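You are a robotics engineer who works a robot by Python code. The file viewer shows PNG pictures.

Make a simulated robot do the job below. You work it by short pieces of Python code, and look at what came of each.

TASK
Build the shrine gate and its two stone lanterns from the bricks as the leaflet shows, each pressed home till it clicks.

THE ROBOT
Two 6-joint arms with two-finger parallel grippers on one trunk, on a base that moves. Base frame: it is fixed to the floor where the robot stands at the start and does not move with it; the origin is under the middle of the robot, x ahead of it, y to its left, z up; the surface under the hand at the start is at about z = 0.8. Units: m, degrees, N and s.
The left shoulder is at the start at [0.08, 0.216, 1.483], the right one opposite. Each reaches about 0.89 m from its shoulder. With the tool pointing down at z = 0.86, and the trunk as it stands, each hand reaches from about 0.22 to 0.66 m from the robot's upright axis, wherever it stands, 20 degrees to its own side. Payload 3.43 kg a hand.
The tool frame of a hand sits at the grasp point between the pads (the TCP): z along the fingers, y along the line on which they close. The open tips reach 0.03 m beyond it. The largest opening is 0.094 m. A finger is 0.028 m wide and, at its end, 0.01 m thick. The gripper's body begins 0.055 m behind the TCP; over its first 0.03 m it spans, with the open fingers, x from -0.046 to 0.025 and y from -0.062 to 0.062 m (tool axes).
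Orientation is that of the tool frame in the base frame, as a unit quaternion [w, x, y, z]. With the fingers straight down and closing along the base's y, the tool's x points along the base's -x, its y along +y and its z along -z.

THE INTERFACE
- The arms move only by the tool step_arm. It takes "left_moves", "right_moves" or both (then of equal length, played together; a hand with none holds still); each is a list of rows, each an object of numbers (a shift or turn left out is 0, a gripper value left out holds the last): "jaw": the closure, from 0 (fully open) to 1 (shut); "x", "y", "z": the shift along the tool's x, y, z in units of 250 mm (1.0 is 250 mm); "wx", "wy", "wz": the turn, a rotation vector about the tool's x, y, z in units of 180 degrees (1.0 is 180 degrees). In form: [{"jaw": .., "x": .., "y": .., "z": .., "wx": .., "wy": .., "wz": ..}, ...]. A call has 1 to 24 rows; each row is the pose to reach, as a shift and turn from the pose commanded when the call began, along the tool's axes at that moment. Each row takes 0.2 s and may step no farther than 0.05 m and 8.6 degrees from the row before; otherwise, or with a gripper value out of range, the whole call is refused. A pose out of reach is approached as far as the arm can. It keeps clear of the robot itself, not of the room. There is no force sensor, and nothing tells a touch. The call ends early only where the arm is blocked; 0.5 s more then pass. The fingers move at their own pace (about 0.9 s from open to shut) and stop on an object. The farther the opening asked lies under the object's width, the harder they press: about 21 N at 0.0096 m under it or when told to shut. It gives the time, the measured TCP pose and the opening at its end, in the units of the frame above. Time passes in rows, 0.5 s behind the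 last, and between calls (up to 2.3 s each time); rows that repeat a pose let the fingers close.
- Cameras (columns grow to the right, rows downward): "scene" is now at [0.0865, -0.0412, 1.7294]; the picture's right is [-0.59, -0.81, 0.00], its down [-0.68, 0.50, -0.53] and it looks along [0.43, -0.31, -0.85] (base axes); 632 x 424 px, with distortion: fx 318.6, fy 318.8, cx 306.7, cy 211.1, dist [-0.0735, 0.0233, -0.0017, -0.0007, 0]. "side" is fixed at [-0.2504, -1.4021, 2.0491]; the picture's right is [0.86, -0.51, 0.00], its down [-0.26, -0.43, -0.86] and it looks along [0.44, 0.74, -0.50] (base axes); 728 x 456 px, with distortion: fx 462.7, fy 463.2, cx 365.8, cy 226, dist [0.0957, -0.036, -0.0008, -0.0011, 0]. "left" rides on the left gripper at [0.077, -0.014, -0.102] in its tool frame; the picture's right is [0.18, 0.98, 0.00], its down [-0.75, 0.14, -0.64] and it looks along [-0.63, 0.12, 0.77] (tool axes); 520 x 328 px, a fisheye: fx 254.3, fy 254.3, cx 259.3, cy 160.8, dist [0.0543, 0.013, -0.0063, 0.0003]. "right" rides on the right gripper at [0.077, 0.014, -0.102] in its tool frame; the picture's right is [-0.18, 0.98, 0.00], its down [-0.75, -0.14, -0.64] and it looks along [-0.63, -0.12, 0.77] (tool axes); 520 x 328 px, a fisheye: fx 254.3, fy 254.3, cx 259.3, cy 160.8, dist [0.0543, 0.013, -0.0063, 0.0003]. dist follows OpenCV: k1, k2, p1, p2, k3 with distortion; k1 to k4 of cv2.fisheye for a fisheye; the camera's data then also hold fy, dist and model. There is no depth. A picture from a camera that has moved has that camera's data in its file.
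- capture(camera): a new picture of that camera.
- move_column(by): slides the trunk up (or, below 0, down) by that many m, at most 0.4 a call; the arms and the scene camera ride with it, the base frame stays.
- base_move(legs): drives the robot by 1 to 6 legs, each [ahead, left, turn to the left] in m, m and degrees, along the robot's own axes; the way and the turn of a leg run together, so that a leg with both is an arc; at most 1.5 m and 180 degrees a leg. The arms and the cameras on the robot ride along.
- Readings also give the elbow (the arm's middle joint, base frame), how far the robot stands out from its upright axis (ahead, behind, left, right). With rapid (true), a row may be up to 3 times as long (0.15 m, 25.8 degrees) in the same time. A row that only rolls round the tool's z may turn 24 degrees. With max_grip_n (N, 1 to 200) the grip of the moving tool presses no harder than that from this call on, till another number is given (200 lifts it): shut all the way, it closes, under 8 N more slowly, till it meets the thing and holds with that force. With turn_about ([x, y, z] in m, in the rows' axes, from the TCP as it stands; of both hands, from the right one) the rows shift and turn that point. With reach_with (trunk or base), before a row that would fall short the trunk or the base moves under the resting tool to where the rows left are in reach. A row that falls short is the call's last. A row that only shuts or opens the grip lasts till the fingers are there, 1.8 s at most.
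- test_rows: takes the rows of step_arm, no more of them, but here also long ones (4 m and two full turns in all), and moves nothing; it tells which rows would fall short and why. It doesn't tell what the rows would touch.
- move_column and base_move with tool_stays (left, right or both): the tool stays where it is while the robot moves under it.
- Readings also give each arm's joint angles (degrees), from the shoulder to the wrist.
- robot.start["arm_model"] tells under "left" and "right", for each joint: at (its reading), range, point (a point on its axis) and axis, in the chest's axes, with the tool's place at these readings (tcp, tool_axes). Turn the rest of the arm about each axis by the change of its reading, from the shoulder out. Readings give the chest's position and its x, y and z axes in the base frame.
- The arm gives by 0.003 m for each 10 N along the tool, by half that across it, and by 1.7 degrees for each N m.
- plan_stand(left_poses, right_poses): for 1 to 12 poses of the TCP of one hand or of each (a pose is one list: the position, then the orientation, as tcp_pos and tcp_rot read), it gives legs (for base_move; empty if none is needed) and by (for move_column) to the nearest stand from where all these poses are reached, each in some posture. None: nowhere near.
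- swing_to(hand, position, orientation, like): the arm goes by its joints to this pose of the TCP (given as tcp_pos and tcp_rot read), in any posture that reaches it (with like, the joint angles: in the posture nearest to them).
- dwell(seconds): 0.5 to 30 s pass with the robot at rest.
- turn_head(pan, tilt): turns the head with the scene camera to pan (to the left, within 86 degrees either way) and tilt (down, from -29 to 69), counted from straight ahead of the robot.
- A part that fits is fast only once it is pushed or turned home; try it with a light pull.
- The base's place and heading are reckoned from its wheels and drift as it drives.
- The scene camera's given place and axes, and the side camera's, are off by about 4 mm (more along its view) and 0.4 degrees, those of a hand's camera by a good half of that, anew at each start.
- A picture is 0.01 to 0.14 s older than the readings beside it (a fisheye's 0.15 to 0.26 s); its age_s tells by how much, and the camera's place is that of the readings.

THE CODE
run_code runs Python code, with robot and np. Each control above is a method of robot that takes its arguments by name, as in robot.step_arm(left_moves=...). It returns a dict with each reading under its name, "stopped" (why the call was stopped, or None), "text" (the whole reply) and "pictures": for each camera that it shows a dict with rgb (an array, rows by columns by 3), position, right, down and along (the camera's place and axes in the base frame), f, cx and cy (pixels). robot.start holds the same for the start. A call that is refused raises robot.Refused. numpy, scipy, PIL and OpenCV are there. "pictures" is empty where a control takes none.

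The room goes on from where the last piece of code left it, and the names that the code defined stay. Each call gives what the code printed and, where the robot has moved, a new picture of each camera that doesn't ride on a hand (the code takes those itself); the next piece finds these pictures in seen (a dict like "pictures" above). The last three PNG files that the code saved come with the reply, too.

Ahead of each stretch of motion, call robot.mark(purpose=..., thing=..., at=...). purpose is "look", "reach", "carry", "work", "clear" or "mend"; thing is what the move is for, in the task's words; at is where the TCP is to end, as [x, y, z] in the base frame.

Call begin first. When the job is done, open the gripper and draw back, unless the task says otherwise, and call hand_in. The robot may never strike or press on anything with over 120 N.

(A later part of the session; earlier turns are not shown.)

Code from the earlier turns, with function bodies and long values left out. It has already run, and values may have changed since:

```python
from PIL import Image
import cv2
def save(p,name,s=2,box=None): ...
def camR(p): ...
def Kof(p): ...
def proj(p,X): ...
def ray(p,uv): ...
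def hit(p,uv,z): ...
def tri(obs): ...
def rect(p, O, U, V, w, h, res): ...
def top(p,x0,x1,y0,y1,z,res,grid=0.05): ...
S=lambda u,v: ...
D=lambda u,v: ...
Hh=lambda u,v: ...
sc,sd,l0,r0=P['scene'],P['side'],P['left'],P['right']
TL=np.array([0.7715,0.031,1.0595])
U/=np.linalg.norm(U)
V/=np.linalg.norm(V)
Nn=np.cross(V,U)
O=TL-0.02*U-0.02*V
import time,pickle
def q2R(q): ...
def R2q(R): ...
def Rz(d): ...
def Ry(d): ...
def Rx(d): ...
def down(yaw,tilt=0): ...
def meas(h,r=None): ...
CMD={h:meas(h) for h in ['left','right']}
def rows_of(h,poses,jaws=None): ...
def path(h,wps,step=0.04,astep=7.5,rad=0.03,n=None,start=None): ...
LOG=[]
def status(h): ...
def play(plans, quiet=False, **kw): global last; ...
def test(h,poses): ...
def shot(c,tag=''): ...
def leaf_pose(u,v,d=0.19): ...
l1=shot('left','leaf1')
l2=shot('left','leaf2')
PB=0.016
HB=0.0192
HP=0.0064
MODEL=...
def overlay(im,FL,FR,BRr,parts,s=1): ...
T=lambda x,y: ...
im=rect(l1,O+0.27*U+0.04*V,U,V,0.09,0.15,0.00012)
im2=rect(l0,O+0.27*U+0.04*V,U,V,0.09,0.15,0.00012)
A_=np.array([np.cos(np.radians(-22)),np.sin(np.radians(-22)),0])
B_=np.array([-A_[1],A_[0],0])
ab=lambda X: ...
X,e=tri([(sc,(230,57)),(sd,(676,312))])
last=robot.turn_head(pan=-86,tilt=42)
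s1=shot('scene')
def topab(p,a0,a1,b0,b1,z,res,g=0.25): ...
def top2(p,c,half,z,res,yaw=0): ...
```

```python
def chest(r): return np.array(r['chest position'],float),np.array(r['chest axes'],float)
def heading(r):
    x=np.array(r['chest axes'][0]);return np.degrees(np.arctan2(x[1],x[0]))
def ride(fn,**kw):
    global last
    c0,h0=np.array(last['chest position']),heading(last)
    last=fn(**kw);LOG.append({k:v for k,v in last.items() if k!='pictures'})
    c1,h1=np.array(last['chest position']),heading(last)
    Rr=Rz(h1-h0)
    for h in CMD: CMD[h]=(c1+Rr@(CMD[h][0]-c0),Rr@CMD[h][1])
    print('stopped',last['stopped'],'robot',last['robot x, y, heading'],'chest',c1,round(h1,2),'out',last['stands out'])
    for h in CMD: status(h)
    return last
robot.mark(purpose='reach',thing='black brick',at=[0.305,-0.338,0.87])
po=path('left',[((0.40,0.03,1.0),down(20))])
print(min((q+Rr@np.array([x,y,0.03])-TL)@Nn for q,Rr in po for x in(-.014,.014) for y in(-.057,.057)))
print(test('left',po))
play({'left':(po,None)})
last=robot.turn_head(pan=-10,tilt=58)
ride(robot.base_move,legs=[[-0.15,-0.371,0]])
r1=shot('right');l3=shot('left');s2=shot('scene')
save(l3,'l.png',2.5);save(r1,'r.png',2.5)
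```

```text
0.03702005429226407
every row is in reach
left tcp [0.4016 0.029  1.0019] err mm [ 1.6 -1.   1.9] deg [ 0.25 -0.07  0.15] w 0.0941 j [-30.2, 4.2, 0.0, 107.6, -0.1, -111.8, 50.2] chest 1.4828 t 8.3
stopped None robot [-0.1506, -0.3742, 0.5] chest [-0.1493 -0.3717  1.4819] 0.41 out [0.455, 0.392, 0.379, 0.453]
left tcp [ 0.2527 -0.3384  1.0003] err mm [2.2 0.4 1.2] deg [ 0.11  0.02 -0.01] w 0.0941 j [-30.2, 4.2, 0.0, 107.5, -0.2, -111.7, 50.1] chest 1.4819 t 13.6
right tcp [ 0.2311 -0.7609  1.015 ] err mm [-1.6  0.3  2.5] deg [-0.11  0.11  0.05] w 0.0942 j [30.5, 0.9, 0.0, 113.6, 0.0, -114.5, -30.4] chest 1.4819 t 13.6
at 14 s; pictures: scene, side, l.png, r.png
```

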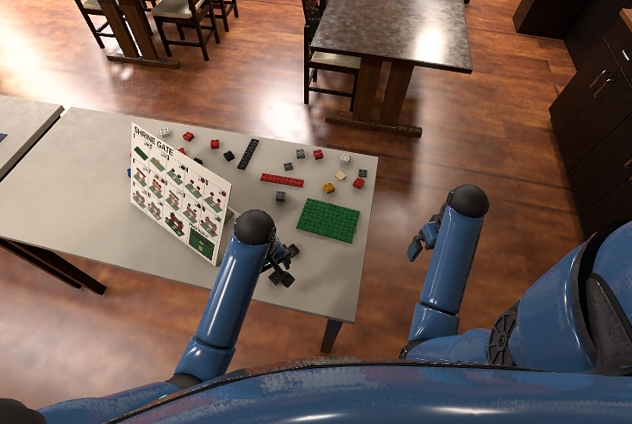

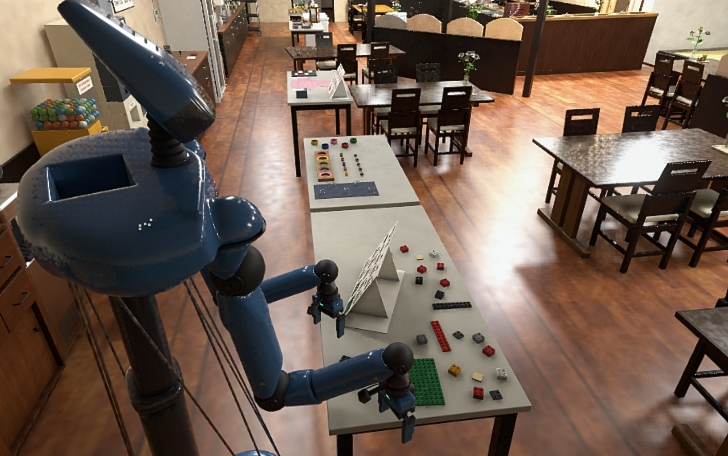

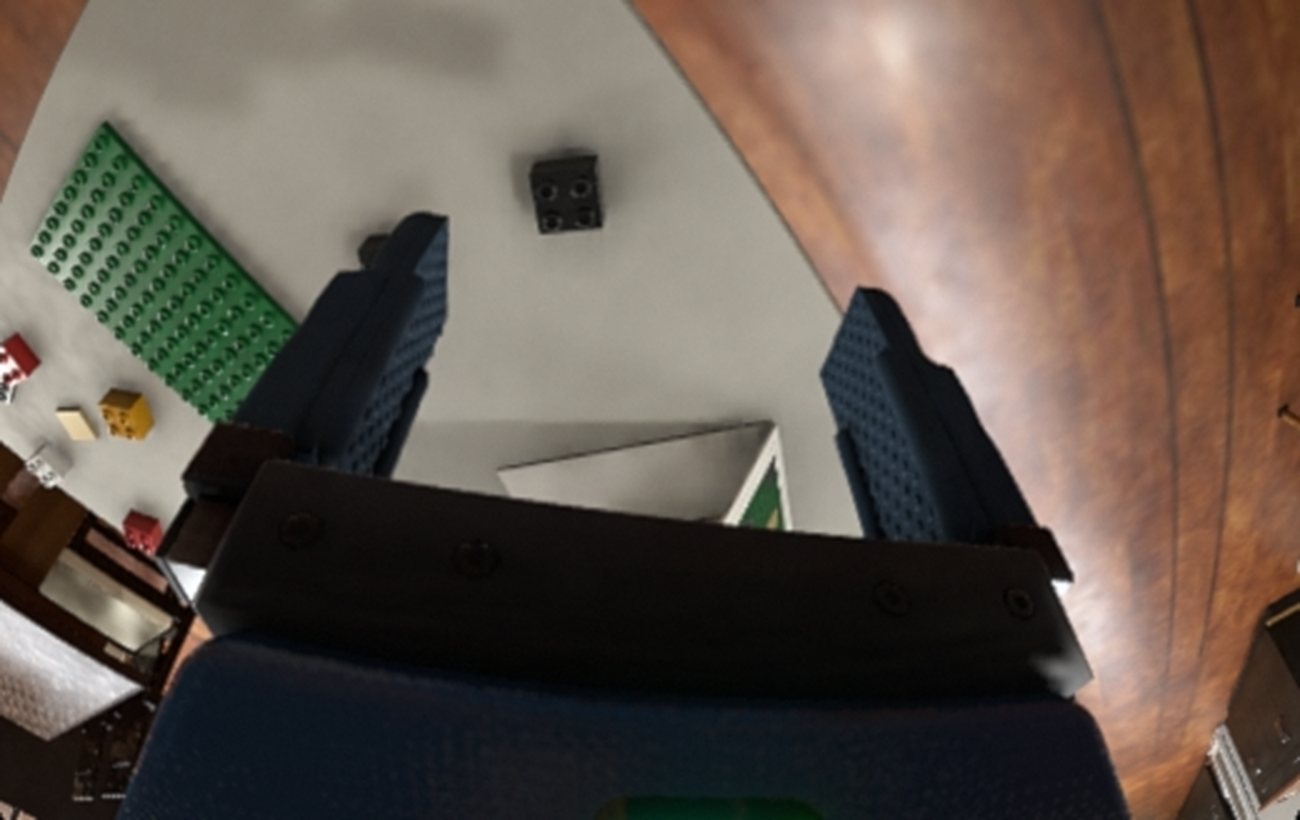

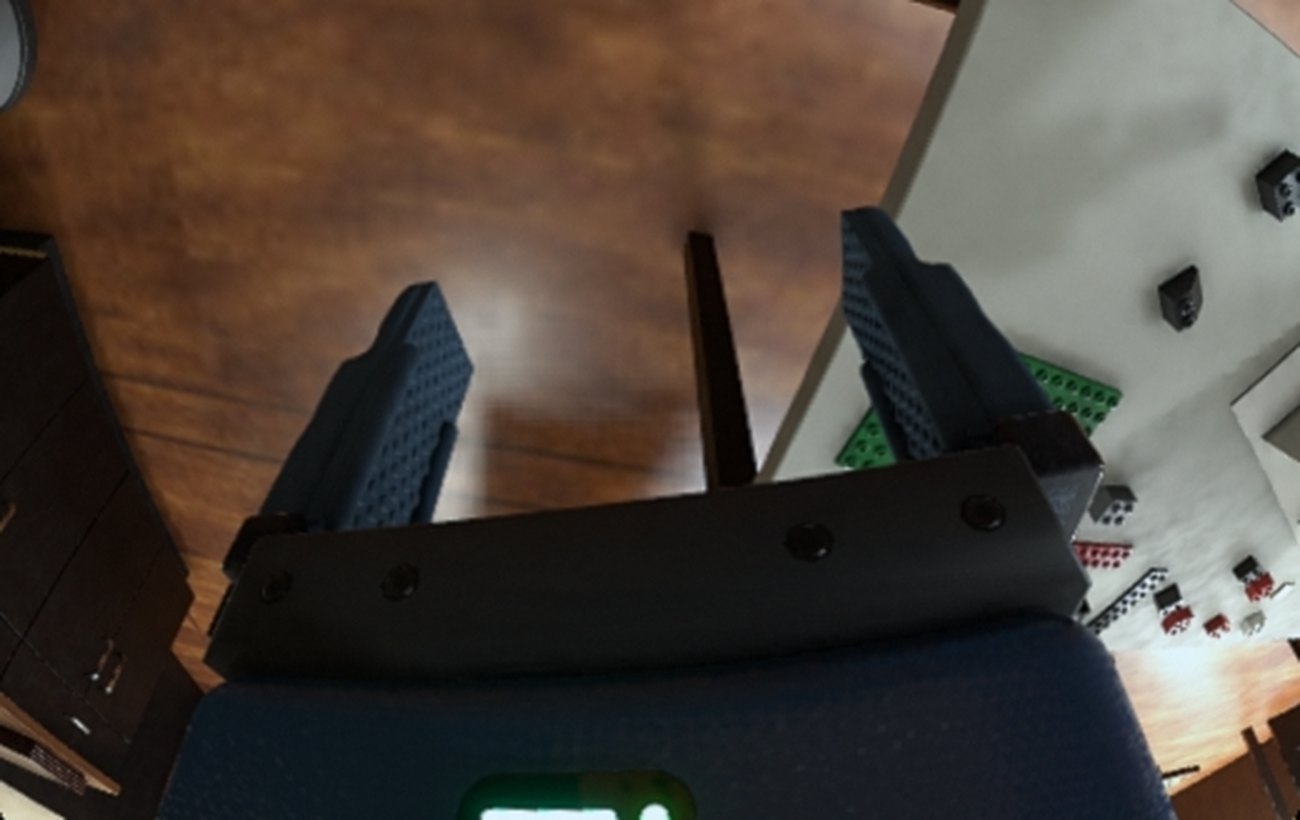

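```python
import os;print(os.cpu_count())
from scipy.ndimage import gaussian_filter, binary_dilation, binary_erosion
SR,SHT=0.0048,0.0034;GAP=0.0002
KIND={'brick':(2,2,HB,1),'plate':(2,2,HP,1),'tile':(2,2,HP,0),'beam':(10,2,HP,1),'slope':(2,2,HB,2),'base':(12,8,HP,1)}
# a part: kind, t (middle of its underside), R; a slope falls toward its own +x
def cast(kind,o,d):
    nx,ny,h,st=KIND[kind];hx,hy=nx*PB/2-GAP,ny*PB/2-GAP
    lo=np.array([-hx,-hy,0],np.float32);hi=np.array([hx,hy,h],np.float32)
    o=o.astype(np.float32);inv=1/np.where(np.abs(d)<1e-9,np.float32(1e-9),d)
    t1=(lo-o)*inv;t2=(hi-o)*inv;tn=np.minimum(t1,t2);tf=np.maximum(t1,t2)
    ax=tn.argmax(1);tN=tn.max(1);tF=tf.min(1)
    fid=ax*2+(d[np.arange(len(d)),ax]<0)
    if st==2:
        n=np.array([HB-SLIP,0,hx],np.float32);c=n@np.array([0,0,HB]);dn=d@n;tp=(c-o@n)/dn
        m=(dn<0)&(tp>tN);tN=np.where(m,tp,tN);fid=np.where(m,4,fid);tF=np.where(dn>0,np.minimum(tF,tp),tF)
    ok=(tN<tF)&(tN>0);T=np.where(ok,tN,np.inf);fid=np.where(ok,fid,-1)
    if st:
        tm=(h+SHT/2-o[2])*inv[:,2];px=o[0]+d[:,0]*tm;py=o[1]+d[:,1]*tm
        i=np.clip(np.floor(px/PB+nx/2),0,(nx-1) if st==1 else 0);j=np.clip(np.floor(py/PB+ny/2),0,ny-1)
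        ox=o[0]-(i+.5-nx/2)*PB;oy=o[1]-(j+.5-ny/2)*PB
        a=d[:,0]**2+d[:,1]**2+1e-12;b=ox*d[:,0]+oy*d[:,1];cr=ox*d[:,1]-oy*d[:,0];q=a*SR*SR-cr*cr;sq=np.sqrt(np.maximum(q,0))
        c0=(-b-sq)/a;c1=(-b+sq)/a;zt=(h+SHT-o[2])*inv[:,2];zb=(h-o[2])*inv[:,2]
        z0=np.minimum(zt,zb);z1=np.maximum(zt,zb);tn_=np.maximum(c0,z0)
        m=(q>0)&(tn_<np.minimum(c1,z1))&(tn_<T)&(tn_>0)
        rr=np.hypot(ox+d[:,0]*tn_,oy+d[:,1]*tn_)
        f2=np.where(c0>z0,7,np.where(rr>SRI,8,6))
        T=np.where(m,tn_,T);fid=np.where(m,f2,fid)
    return T,fid
SLIP=0.0034;SRI=0.0038;NF=9
def corners(kind,m=0):
    nx,ny,h,st=KIND[kind]
    return np.array([[x,y,z] for x in np.linspace(-nx*PB/2-m,nx*PB/2+m,nx+1) for y in np.linspace(-ny*PB/2-m,ny*PB/2+m,ny+1) for z in(0,h+(SHT if st else 0))])
def camframe(p):
    q=dict(p);q['position']=np.zeros(3);q['right'],q['down'],q['along']=np.eye(3);return q
def lin(rgb): return (rgb/255.)**GAM
GAM=1.0
class View:
    def __init__(s,p,parts,pad=9,ss=3,mask=None,sig=0.8,hp=3.0):
        s.p=p;H,W=p['rgb'].shape[:2]
        uv=np.vstack([proj(p,corners(k)@R.T+t) for k,t,R in parts])
        s.u0,s.v0=[int(max(0,x)) for x in uv.min(0)-pad];s.u1=int(min(W,uv[:,0].max()+pad));s.v1=int(min(H,uv[:,1].max()+pad))
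        s.h,s.w=s.v1-s.v0,s.u1-s.u0;s.ss=ss;s.sig=sig;s.hp=hp
        n=ss*ss;k=np.arange(n);ou=(k+.5)/n-.5;ov=((k*{2:3,3:4,4:7}[ss])%n+.5)/n-.5
        if ss==2: ov=np.array([-.125,.375,-.375,.125])
        vv,uu=np.mgrid[s.v0:s.v1,s.u0:s.u1]
        s.uv=np.stack([(uu[...,None]+ou).ravel(),(vv[...,None]+ov).ravel()],1)
        s.d=ray(p,s.uv).astype(np.float32);s.n=n
        s.pix=np.repeat(np.arange(s.h*s.w),n)
        near=np.zeros((s.h,s.w),np.uint8)
        for k_,t,R in parts: cv2.fillConvexPoly(near,cv2.convexHull((proj(p,corners(k_)@R.T+t)-[s.u0,s.v0]).astype(np.int32)),1)
        s.m=cv2.dilate(near,np.ones((2*pad-3,2*pad-3),np.uint8))>0
        if mask is not None: s.m&=mask[s.v0:s.v1,s.u0:s.u1]
        s.mf=s.m.astype(np.float32);s.den=cv2.GaussianBlur(s.mf,(0,0),hp)+1e-6
        im=lin(p['rgb'][s.v0:s.v1,s.u0:s.u1].astype(np.float32))
        s.Y=np.stack([s.hpf(im[...,c]) for c in range(3)],1)
    def hpf(s,I): return (I-cv2.GaussianBlur(I*s.mf,(0,0),s.hp)/s.den)[s.m]
    def ids(s,parts):
        T=np.full(len(s.d),np.inf,np.float32);F=np.full(len(s.d),-1)
        for i,(k,t,R) in enumerate(parts):
            uv=proj(s.p,corners(k)@R.T+t);lo=uv.min(0)-2;hi=uv.max(0)+2
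            ix=np.nonzero((s.uv[:,0]>lo[0])&(s.uv[:,0]<hi[0])&(s.uv[:,1]>lo[1])&(s.uv[:,1]<hi[1]))[0]
            if not len(ix): continue
            t_,f=cast(k,R.T@(s.p['position']-t),s.d[ix]@R.astype(np.float32));m=t_<T[ix];T[ix[m]]=t_[m];F[ix[m]]=f[m]+NF*i
        return F
    def basis(s,parts,use=None):
        F=s.ids(parts);K=NF*len(parts)+1
        C=np.bincount((F+1)*(s.h*s.w)+s.pix,minlength=K*s.h*s.w).reshape(K,s.h,s.w).astype(np.float32)/s.n
        if use is None: use=[k for k in range(1,K) if (C[k]*s.mf).sum()>3]
        return np.stack([s.hpf(cv2.GaussianBlur(C[k],(0,0),s.sig)) for k in use],1),use
def fit(views,fn,x0,steps,iters=8,prior=None,verbose=False):
    # fn(x,i) gives the parts for view i
    x=np.array(x0,float);steps=np.array(steps,float)
    for it in range(iters):
        Hs=np.zeros((len(x),len(x)));g=np.zeros(len(x));ex=[]
        for vi,v in enumerate(views):
            Bm,use=v.basis(fn(x,vi));w=np.ones(len(Bm))
            for _ in range(3):
                c=np.linalg.solve((Bm*w[:,None]).T@Bm+1e-2*np.eye(len(use)),(Bm*w[:,None]).T@v.Y);r=v.Y-Bm@c
                rn=np.sqrt((r**2).mean(1));sg=max(1.5*np.median(rn),0.006);w=1/(1+(rn/(2.5*sg))**2)
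            J=[]
            for k in range(len(x)):
                e=np.zeros(len(x));e[k]=steps[k]
                dj=(v.basis(fn(x+e,vi),use)[0]-v.basis(fn(x-e,vi),use)[0])@c/2
                dj-=Bm@np.linalg.solve((Bm*w[:,None]).T@Bm+1e-2*np.eye(len(use)),(Bm*w[:,None]).T@dj)
                J.append(dj.ravel())
            J=np.array(J).T;W=np.repeat(w,3)/sg**2/20
            Hs+=(J*W[:,None]).T@J;g+=(J*W[:,None]).T@r.ravel();ex.append(1-(r**2).sum()/(v.Y**2).sum())
        if prior is not None:
            pw=(steps/np.array(prior))**2;Hs+=np.diag(pw);g+=pw*(np.array(x0)-x)/steps
        dx=np.linalg.solve(Hs+1e-6*np.eye(len(x)),g)
        if it<iters-3 : dx*=1.4
        mx=np.abs(dx).max()
        if mx>6: dx*=6/mx
        x+=dx*steps
        if verbose: print(np.round(x,5),np.round(ex,3))
        if mx<0.06: break
    return x,np.sqrt(np.diag(np.linalg.inv(Hs+1e-6*np.eye(len(x)))))*steps,np.round(ex,3)
def show(p,parts,s=6,pad=14,box=None,rot=True,plain=True):
    H,W=p['rgb'].shape[:2]
    if box is None:
        uv=np.vstack([proj(p,corners(k)@R.T+t) for k,t,R in parts])
        box=[int(max(0,uv[:,0].min()-pad)),int(max(0,uv[:,1].min()-pad)),int(min(W,uv[:,0].max()+pad)),int(min(H,uv[:,1].max()+pad))]
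    u0,v0,u1,v1=box
    im=cv2.resize(p['rgb'][v0:v1,u0:u1],None,fx=s,fy=s,interpolation=cv2.INTER_CUBIC)
    im=(255*(im/255.)**0.65).astype(np.uint8)
    vv,uu=np.mgrid[0:im.shape[0],0:im.shape[1]]
    class V:pass
    v=V();v.p=p;v.uv=np.stack([(uu.ravel()+.5)/s-.5+u0,(vv.ravel()+.5)/s-.5+v0],1);v.d=ray(p,v.uv).astype(np.float32)
    F=View.ids(v,parts).reshape(im.shape[:2]);F=np.where((F>=0)&(F%NF==8),F-2,F)
    e=np.zeros(F.shape,bool);e[1:]|=F[1:]!=F[:-1];e[:,1:]|=F[:,1:]!=F[:,:-1]
    o=im.copy();o[e]=(0,255,255)
    if rot: o=o[::-1,::-1];im=im[::-1,::-1]
    return np.hstack([im,o]) if plain else o
def out(name,*ims):
    W=max(i.shape[1] for i in ims)
    Image.fromarray(np.vstack([np.pad(i,((0,4),(0,W-i.shape[1]),(0,0))) for i in ims])).save(name)
ZT=0.795
t0=time.time()
c=hit(l3,[Hh(566,196)],ZT+0.012)[0]
f=lambda x,i=0:[('brick',np.array(x[:3]),Rz(x[3]))]
x0=[c[0],c[1],ZT,35]
v=View(l3,f(x0),ss=4)
x,sd_,ex=fit([v],f,x0,[3e-4,3e-4,3e-4,1],iters=12);print(x,sd_,ex,time.time()-t0)
out('a.png',show(l3,f(x),10))
xb2=x
```

```text
2
[ 0.30449922 -0.3536563   0.79897805 35.84802802] [2.47226919e-04 8.59445067e-05 5.04200884e-04 3.26249888e-01] [0.721] 0.5411319732666016
at 14 s; pictures: a.png
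```

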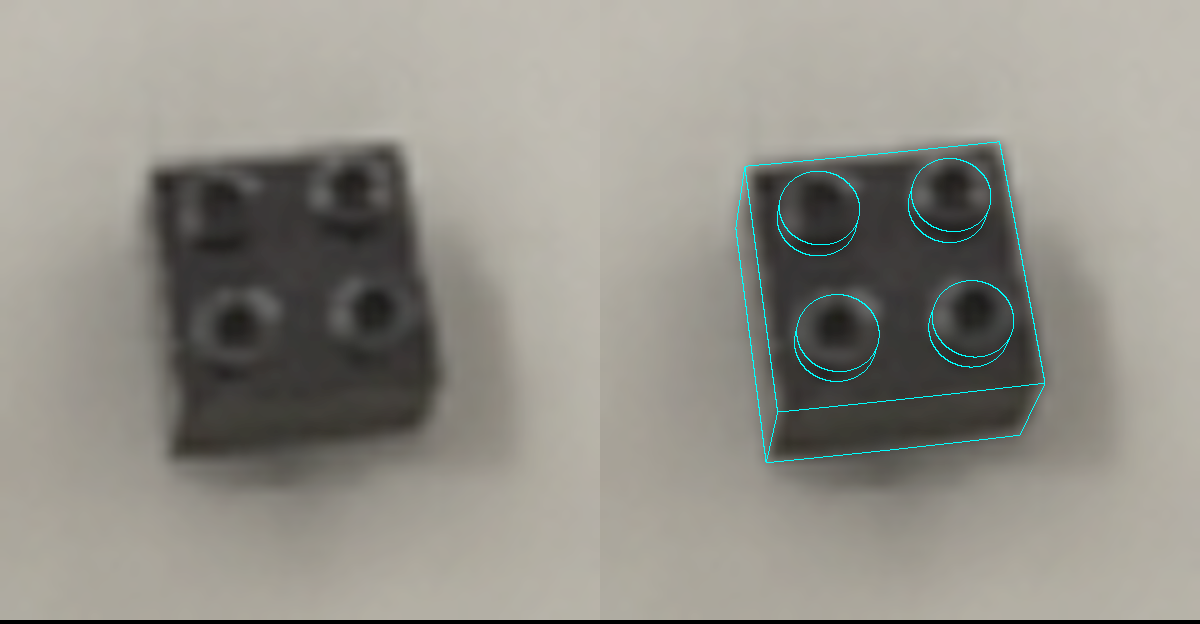

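```python
SRI=0.003
MOUNT={'left':(np.array([0.077,-0.014,-0.102]),None),'right':(np.array([0.077,0.014,-0.102]),None)}
def camRt(h):
    sgn=1 if h=='left' else -1
    al=np.array([-0.6312,sgn*0.118,0.7667]);al/=np.linalg.norm(al)
    rt=np.array([sgn*0.184,0.983,0]);rt-=al*(rt@al);rt/=np.linalg.norm(rt)
    return np.array([rt,np.cross(al,rt),al])
for h in MOUNT: MOUNT[h]=(MOUNT[h][0],camRt(h))
def toolcam(p,h=None):
    h=h or p['cam'];q=dict(p);q['position']=MOUNT[h][0];q['right'],q['down'],q['along']=MOUNT[h][1];return q
def fingermask(p,h=None,w=None,grow=3):
    h=h or p['cam'];w=p['w'] if w is None else w;q=toolcam(p,h)
    m=np.zeros(p['rgb'].shape[:2],np.uint8)
    for s in(-1,1):
        prof=[(0.030,0.012,0.008),(0.012,0.014,0.012),(0.0,0.014,0.02),(-0.03,0.014,0.024),(-0.055,0.016,0.03)]
        for a,b in zip(prof[:-1],prof[1:]):
            pts=np.array([[sx*hx,s*(w/2+dy),z] for z,hx,th in(a,b) for sx in(-1,0,1) for dy in(0,th)])
            cv2.fillConvexPoly(m,cv2.convexHull(proj(q,pts).round().astype(np.int32)),1)
    poly=np.array([(70,200),(74,168),(118,170),(120,182),(200,196),(300,207),(420,208),(432,230),(520,215),(520,328),(0,328),(0,260)],float)
    if h=='right': poly[:,0]=519-poly[:,0];poly[:,1]-=3
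    cv2.fillPoly(m,[poly.astype(np.int32)],1)
    return cv2.dilate(m,np.ones((2*grow+1,2*grow+1),np.uint8))==0
r0=dict(r0,cam='right',w=0.094);l0=dict(l0,cam='left',w=0.094)
def showmask(p,m,s=2):
    im=cv2.resize(p['rgb'],None,fx=s,fy=s,interpolation=cv2.INTER_CUBIC);M=cv2.resize(m.astype(np.uint8),None,fx=s,fy=s,interpolation=0)
    im[cv2.morphologyEx(M,cv2.MORPH_GRADIENT,np.ones((2,2),np.uint8))>0]=(255,255,0);return im
out('a.png',showmask(r0,fingermask(r0,grow=0)),showmask(l3,fingermask(l3,grow=0)))
fb=lambda x,i=0:[('base',np.array(x[:3]),Rz(x[3]))]
res=[]
for p,x0 in[(r0,[0.477,-0.551,0.797,63]),(l3,[0.477,-0.566,0.797,63])]:
    t0=time.time()
    v=View(p,fb(x0),ss=3,mask=fingermask(p),pad=7)
    x,sd_,ex=fit([v],fb,x0,[4e-4,4e-4,4e-4,0.2],iters=12);print(x,sd_,ex,time.time()-t0);res.append(show(p,fb(x),5))
out('b.png',*res)
```

```text
[ 0.47705122 -0.55089422  0.79985384 62.77468912] [0.00014498 0.00013783 0.00021126 0.06970899] [0.532] 2.091952085494995
[ 0.4763253  -0.5625724   0.79907095 62.98410395] [0.00030281 0.00023702 0.00033551 0.10580756] [0.286] 3.2287487983703613
at 14 s; pictures: a.png, b.png
```

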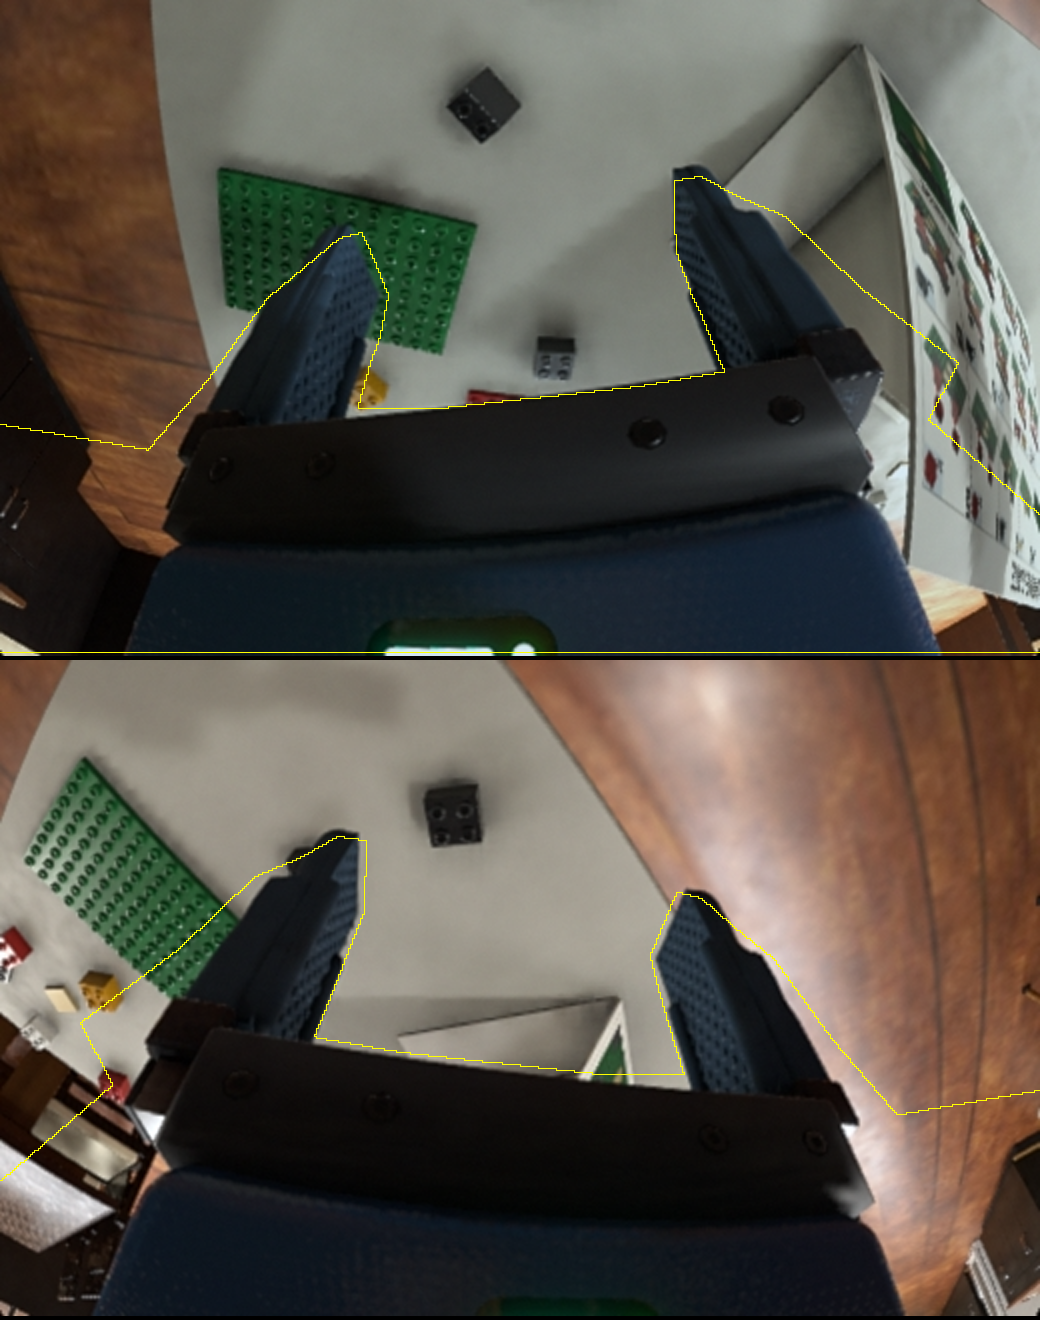

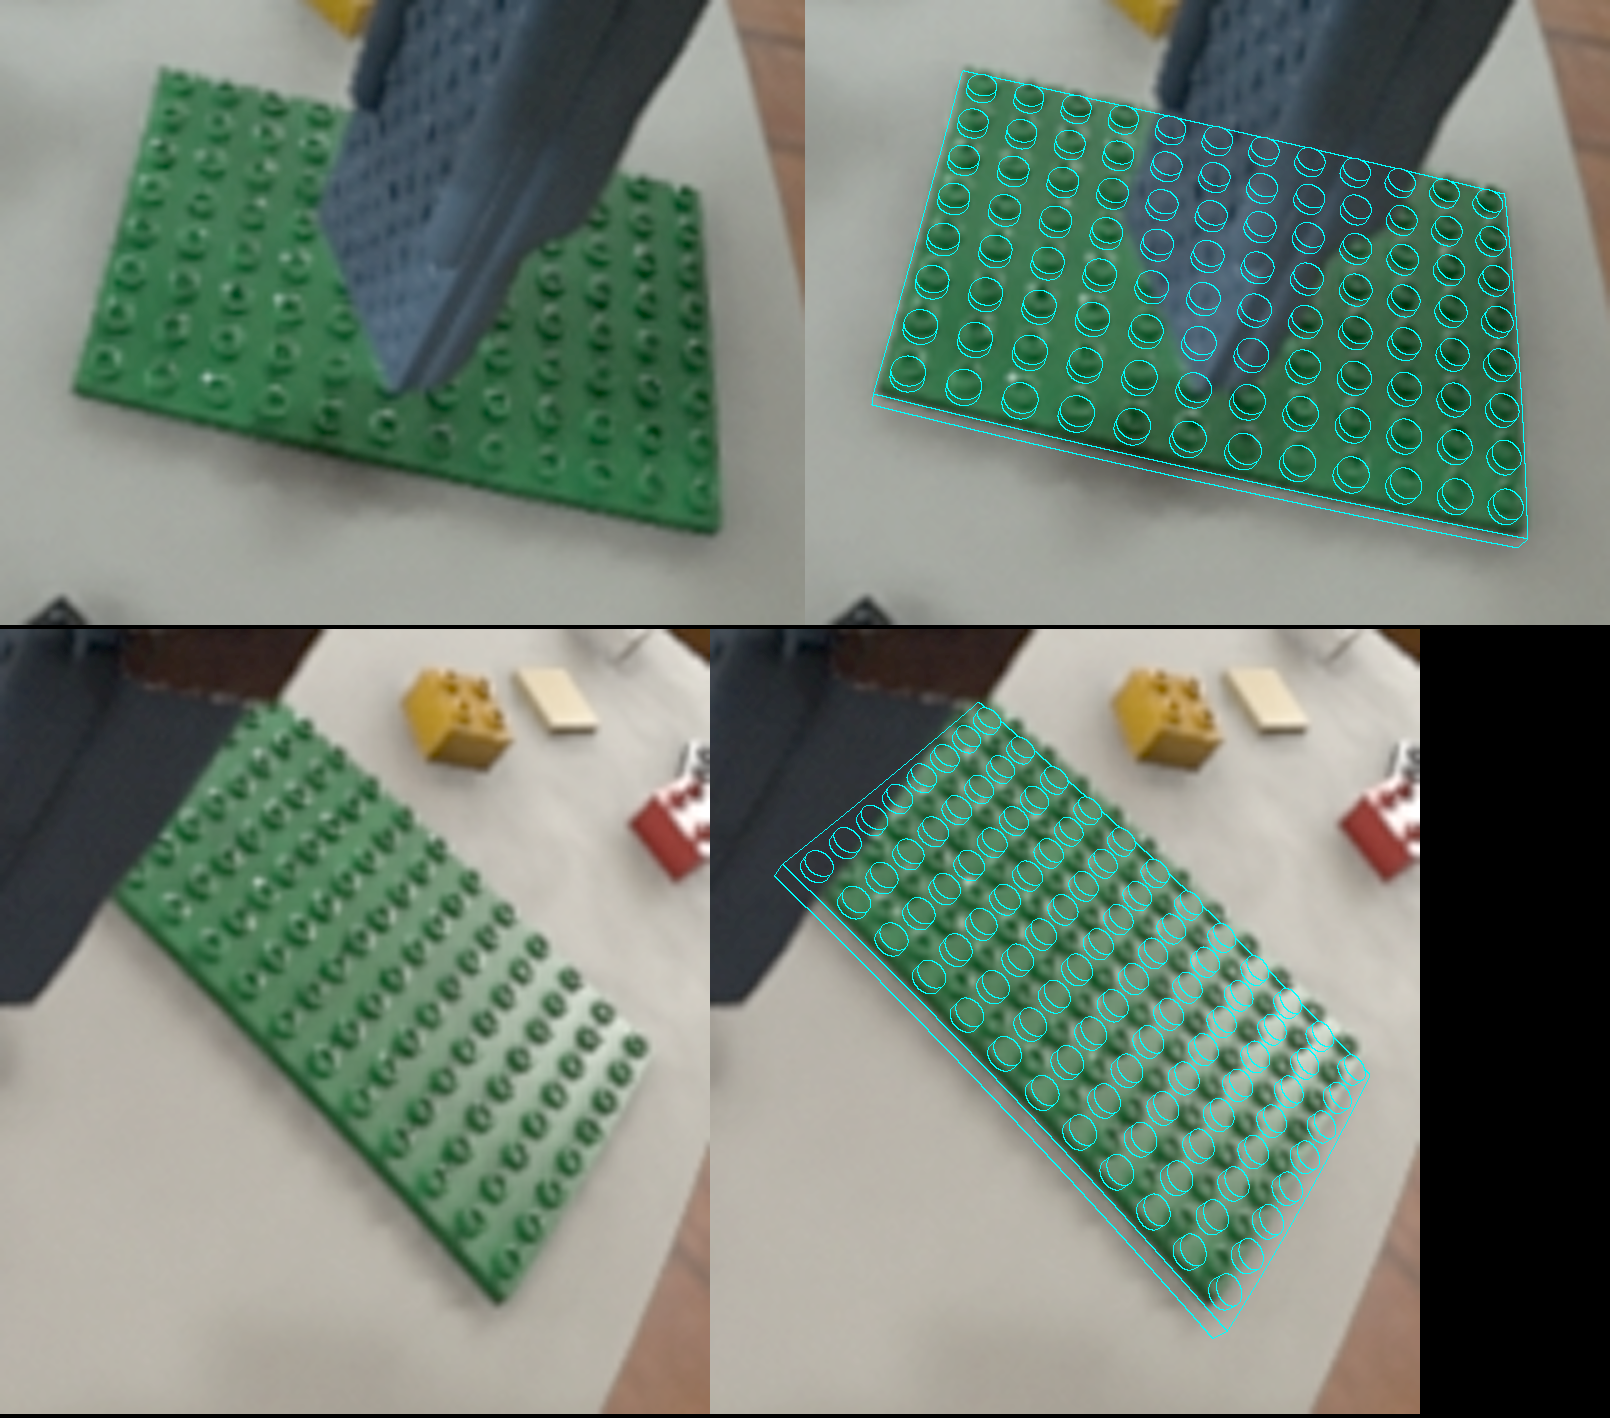

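```python
def _basis(s,parts,use=None):
    F=s.ids(parts)
    if getattr(s,'sil',False): F=np.where(F>=0,F//NF*NF,F)
    K=NF*len(parts)+1
    C=np.bincount((F+1)*(s.h*s.w)+s.pix,minlength=K*s.h*s.w).reshape(K,s.h,s.w).astype(np.float32)/s.n
    if use is None: use=[k for k in range(1,K) if (C[k]*s.mf).sum()>3]
    return np.stack([s.hpf(cv2.GaussianBlur(C[k],(0,0),s.sig)) for k in use],1),use
View.basis=_basis
def coarse(p,parts,mask=None,pad=14,b=1.5):
    q=dict(p,rgb=cv2.GaussianBlur(p['rgb'],(0,0),b));v=View(q,parts,pad=pad,ss=2,mask=mask,sig=np.hypot(b,0.8),hp=7);v.sil=True;return v
def fit2(p,fn,x0,steps,mask=None,prior=None,ss=3,pad=7,co=True):
    x=np.array(x0,float)
    if co:
        x,_,e0=fit([coarse(p,fn(x,0),mask)],fn,x,np.array(steps)*2,iters=10,prior=prior)
        v=View(p,fn(x,0),ss=2,mask=mask,pad=pad);v.sil=True
        x,_,e0=fit([v],fn,x,steps,iters=6,prior=prior)
    x2,s_,e=fit([View(p,fn(x,0),ss=ss,mask=mask,pad=pad)],fn,x,steps,iters=8,prior=prior)
    return x2,s_,e,x
np.set_printoptions(precision=4,suppress=True,linewidth=160)
res=[]
for p,x0 in[(r0,[0.479,-0.551,0.797,63]),(l3,[0.484,-0.566,0.797,63])]:
    t0=time.time()
    x,sd_,ex,xc=fit2(p,fb,x0,[4e-4,4e-4,4e-4,0.2],fingermask(p));print(x,xc,sd_,ex,time.time()-t0);res.append(show(p,fb(x),5))
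out('b.png',*res)
x,sd_,ex,xc=fit2(l3,f,[0.305,-0.354,0.797,35],[3e-4,3e-4,3e-4,1],ss=4);print(x,xc,sd_,ex)
out('a.png',show(l3,f(x),10))
```

```text
[ 0.4797 -0.5525  0.7999 62.7781] [ 0.4799 -0.5528  0.7986 62.7845] [0.0001 0.0001 0.0001 0.0334] [0.688] 2.7639381885528564
[ 0.4814 -0.5558  0.8039 62.804 ] [ 0.4819 -0.5533  0.8036 63.1014] [0.0001 0.0001 0.0002 0.0498] [0.691] 3.9172279834747314
[ 0.3033 -0.3539  0.8018 35.9417] [ 0.3025 -0.3544  0.8036 34.4565] [0.0002 0.0001 0.0005 0.3162] [0.761]
at 14 s; pictures: b.png, a.png
```

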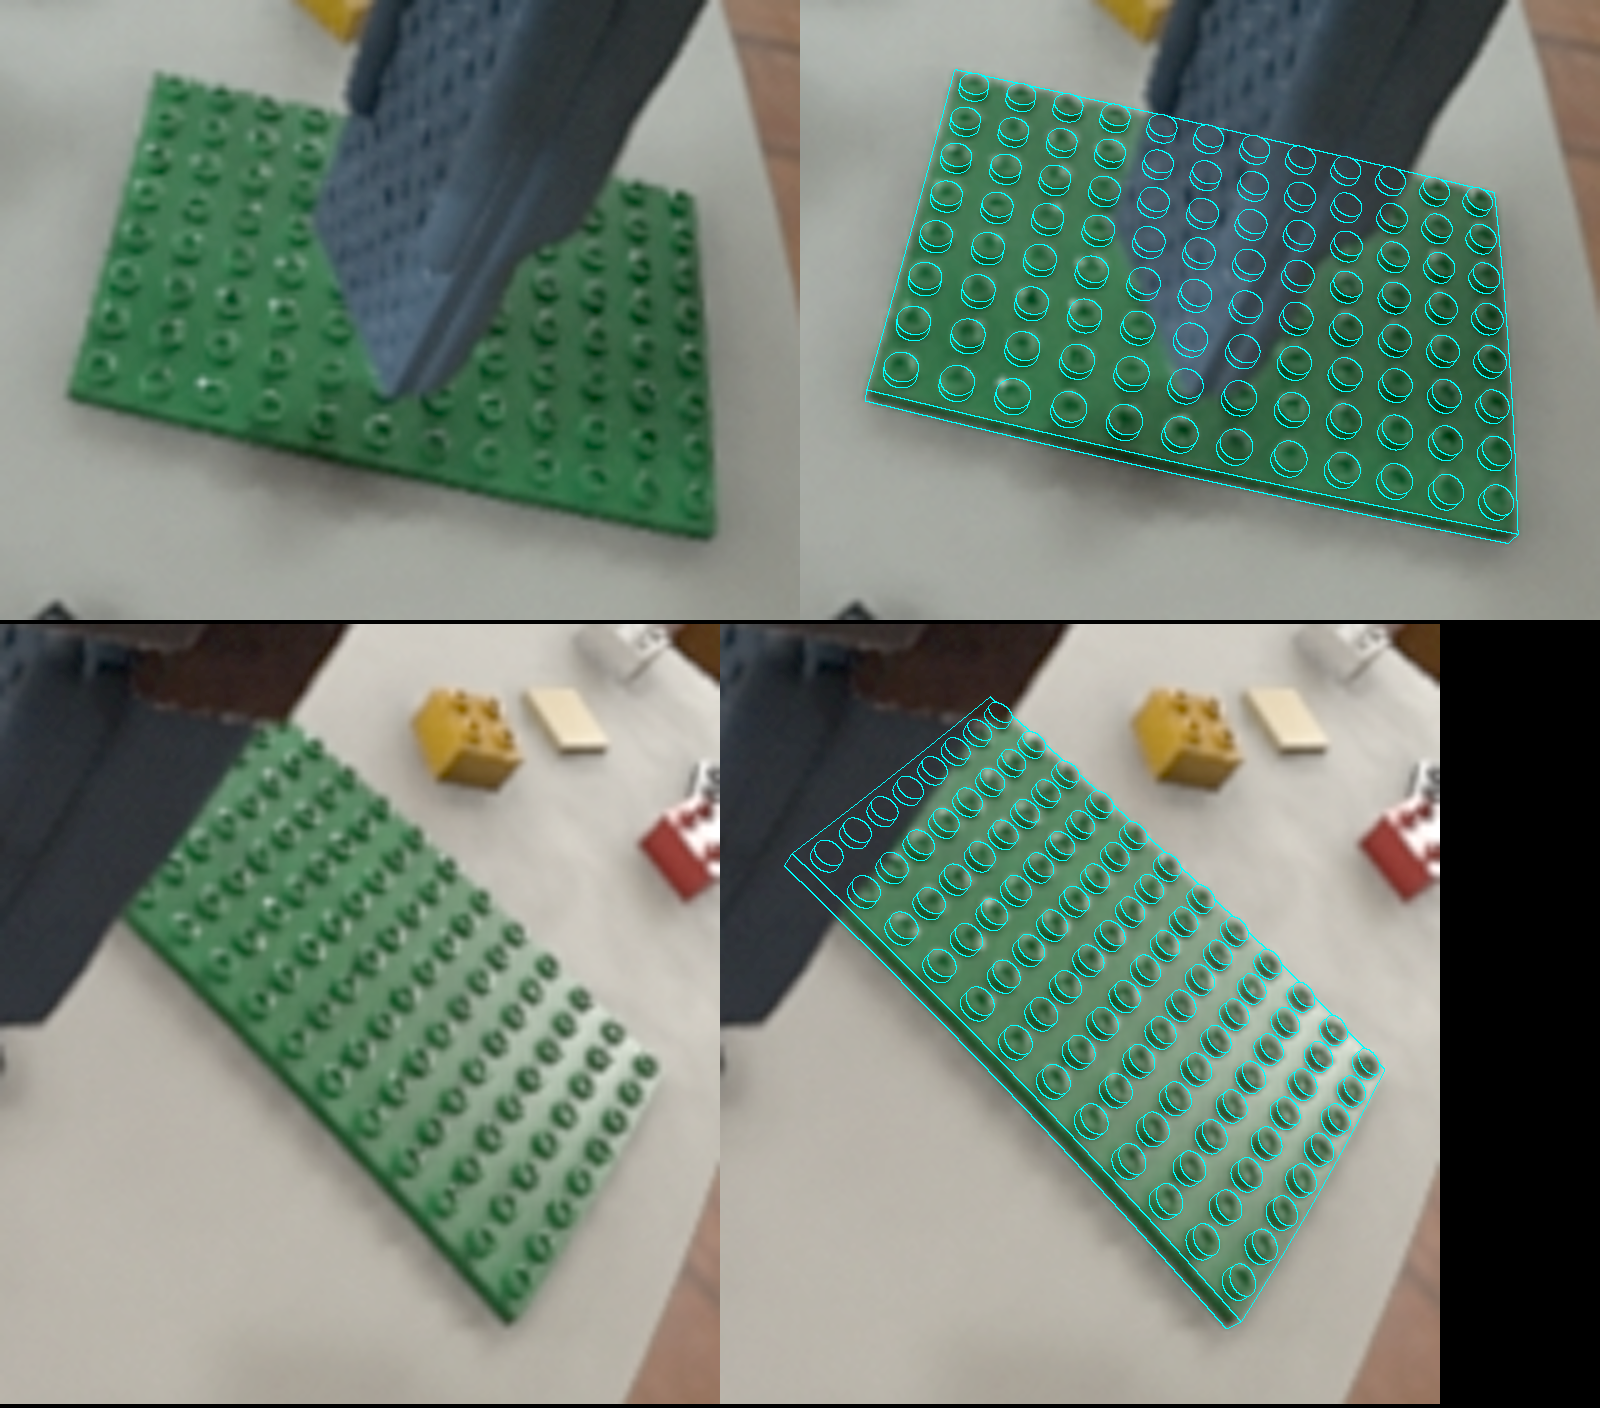

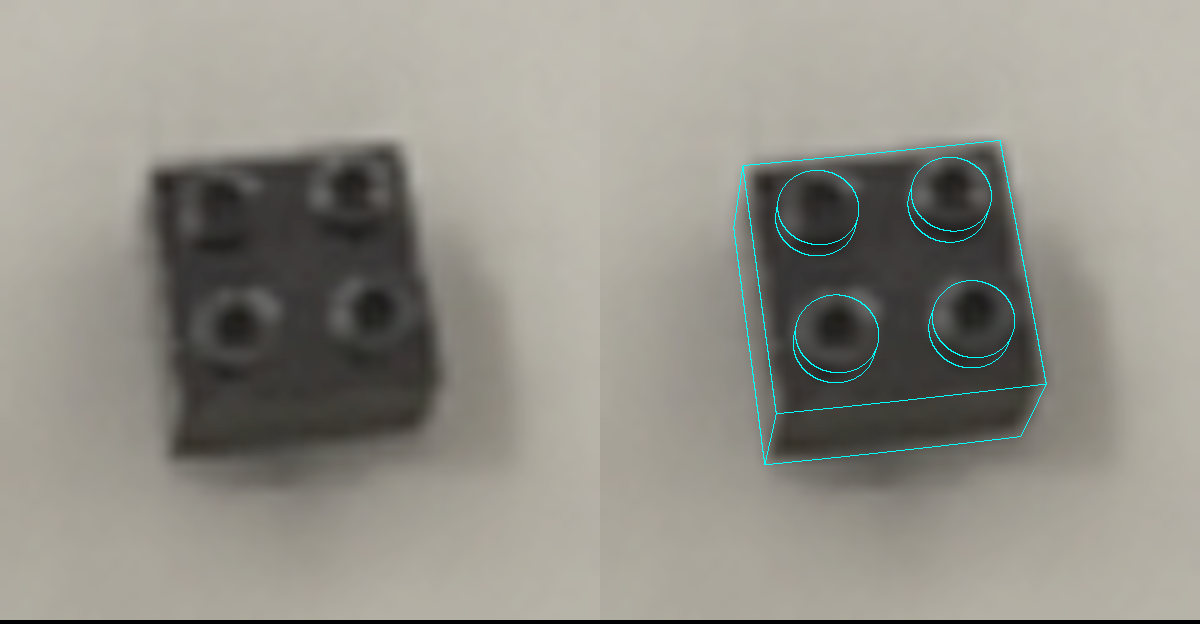

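```python
ZT=0.801
jw=lambda w:float(np.clip(1-w/0.0941,0,1))
def go(h,wps,w=None,hold=0,**kw):
    kk={k:kw.pop(k) for k in('max_grip_n','quiet') if k in kw}
    po=path(h,wps,**kw);po+=[po[-1]]*hold
    ja=None
    if w is not None: ja=[jw(w)]*len(po)
    return play({h:(po,ja)},**kk)
robot.mark(purpose='reach',thing='black brick',at=[0.3035,-0.354,0.838])
go('left',[((0.3035,-0.354,0.872),down(36))],w=0.058)
l4=shot('left','hover b2')
for G in(1.0,2.2):
    GAM=G
    x,sd_,ex,xc=fit2(l4,f,[0.3035,-0.354,0.801,36],[2e-4,2e-4,2e-4,0.6],fingermask(l4),ss=4);print(G,x,xc,sd_,ex)
out('a.png',show(l4,f(x),10),showmask(l4,fingermask(l4,grow=0)))
print(l4['position'],(l4['position']-l4['tcp'][0])@l4['tcp'][1],(l4['position']-l4['cmd'][0])@l4['cmd'][1])
```

```text
left tcp [ 0.3033 -0.3568  0.8745] err mm [-0.2 -2.8  2.5] deg [-0.11 -0.04  0.  ] w 0.0581 j [-28.3, 11.8, 0.0, 74.7, 0.0, -86.5, 63.9] chest 1.482 t 15.0
1.0 [ 0.3046 -0.3542  0.7991 35.9227] [ 0.3045 -0.3544  0.7994 35.9131] [0.0001 0.0001 0.0002 0.127 ] [0.711]
2.2 [ 0.3039 -0.355   0.8011 35.8781] [ 0.3031 -0.356   0.8032 36.286 ] [0.0001 0.0001 0.0002 0.1601] [0.658]
[ 0.2517 -0.4115  0.9764] [ 0.074  -0.0141 -0.1018] [ 0.0757 -0.0161 -0.1044]
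at 15 s; pictures: scene, side, a.png
```

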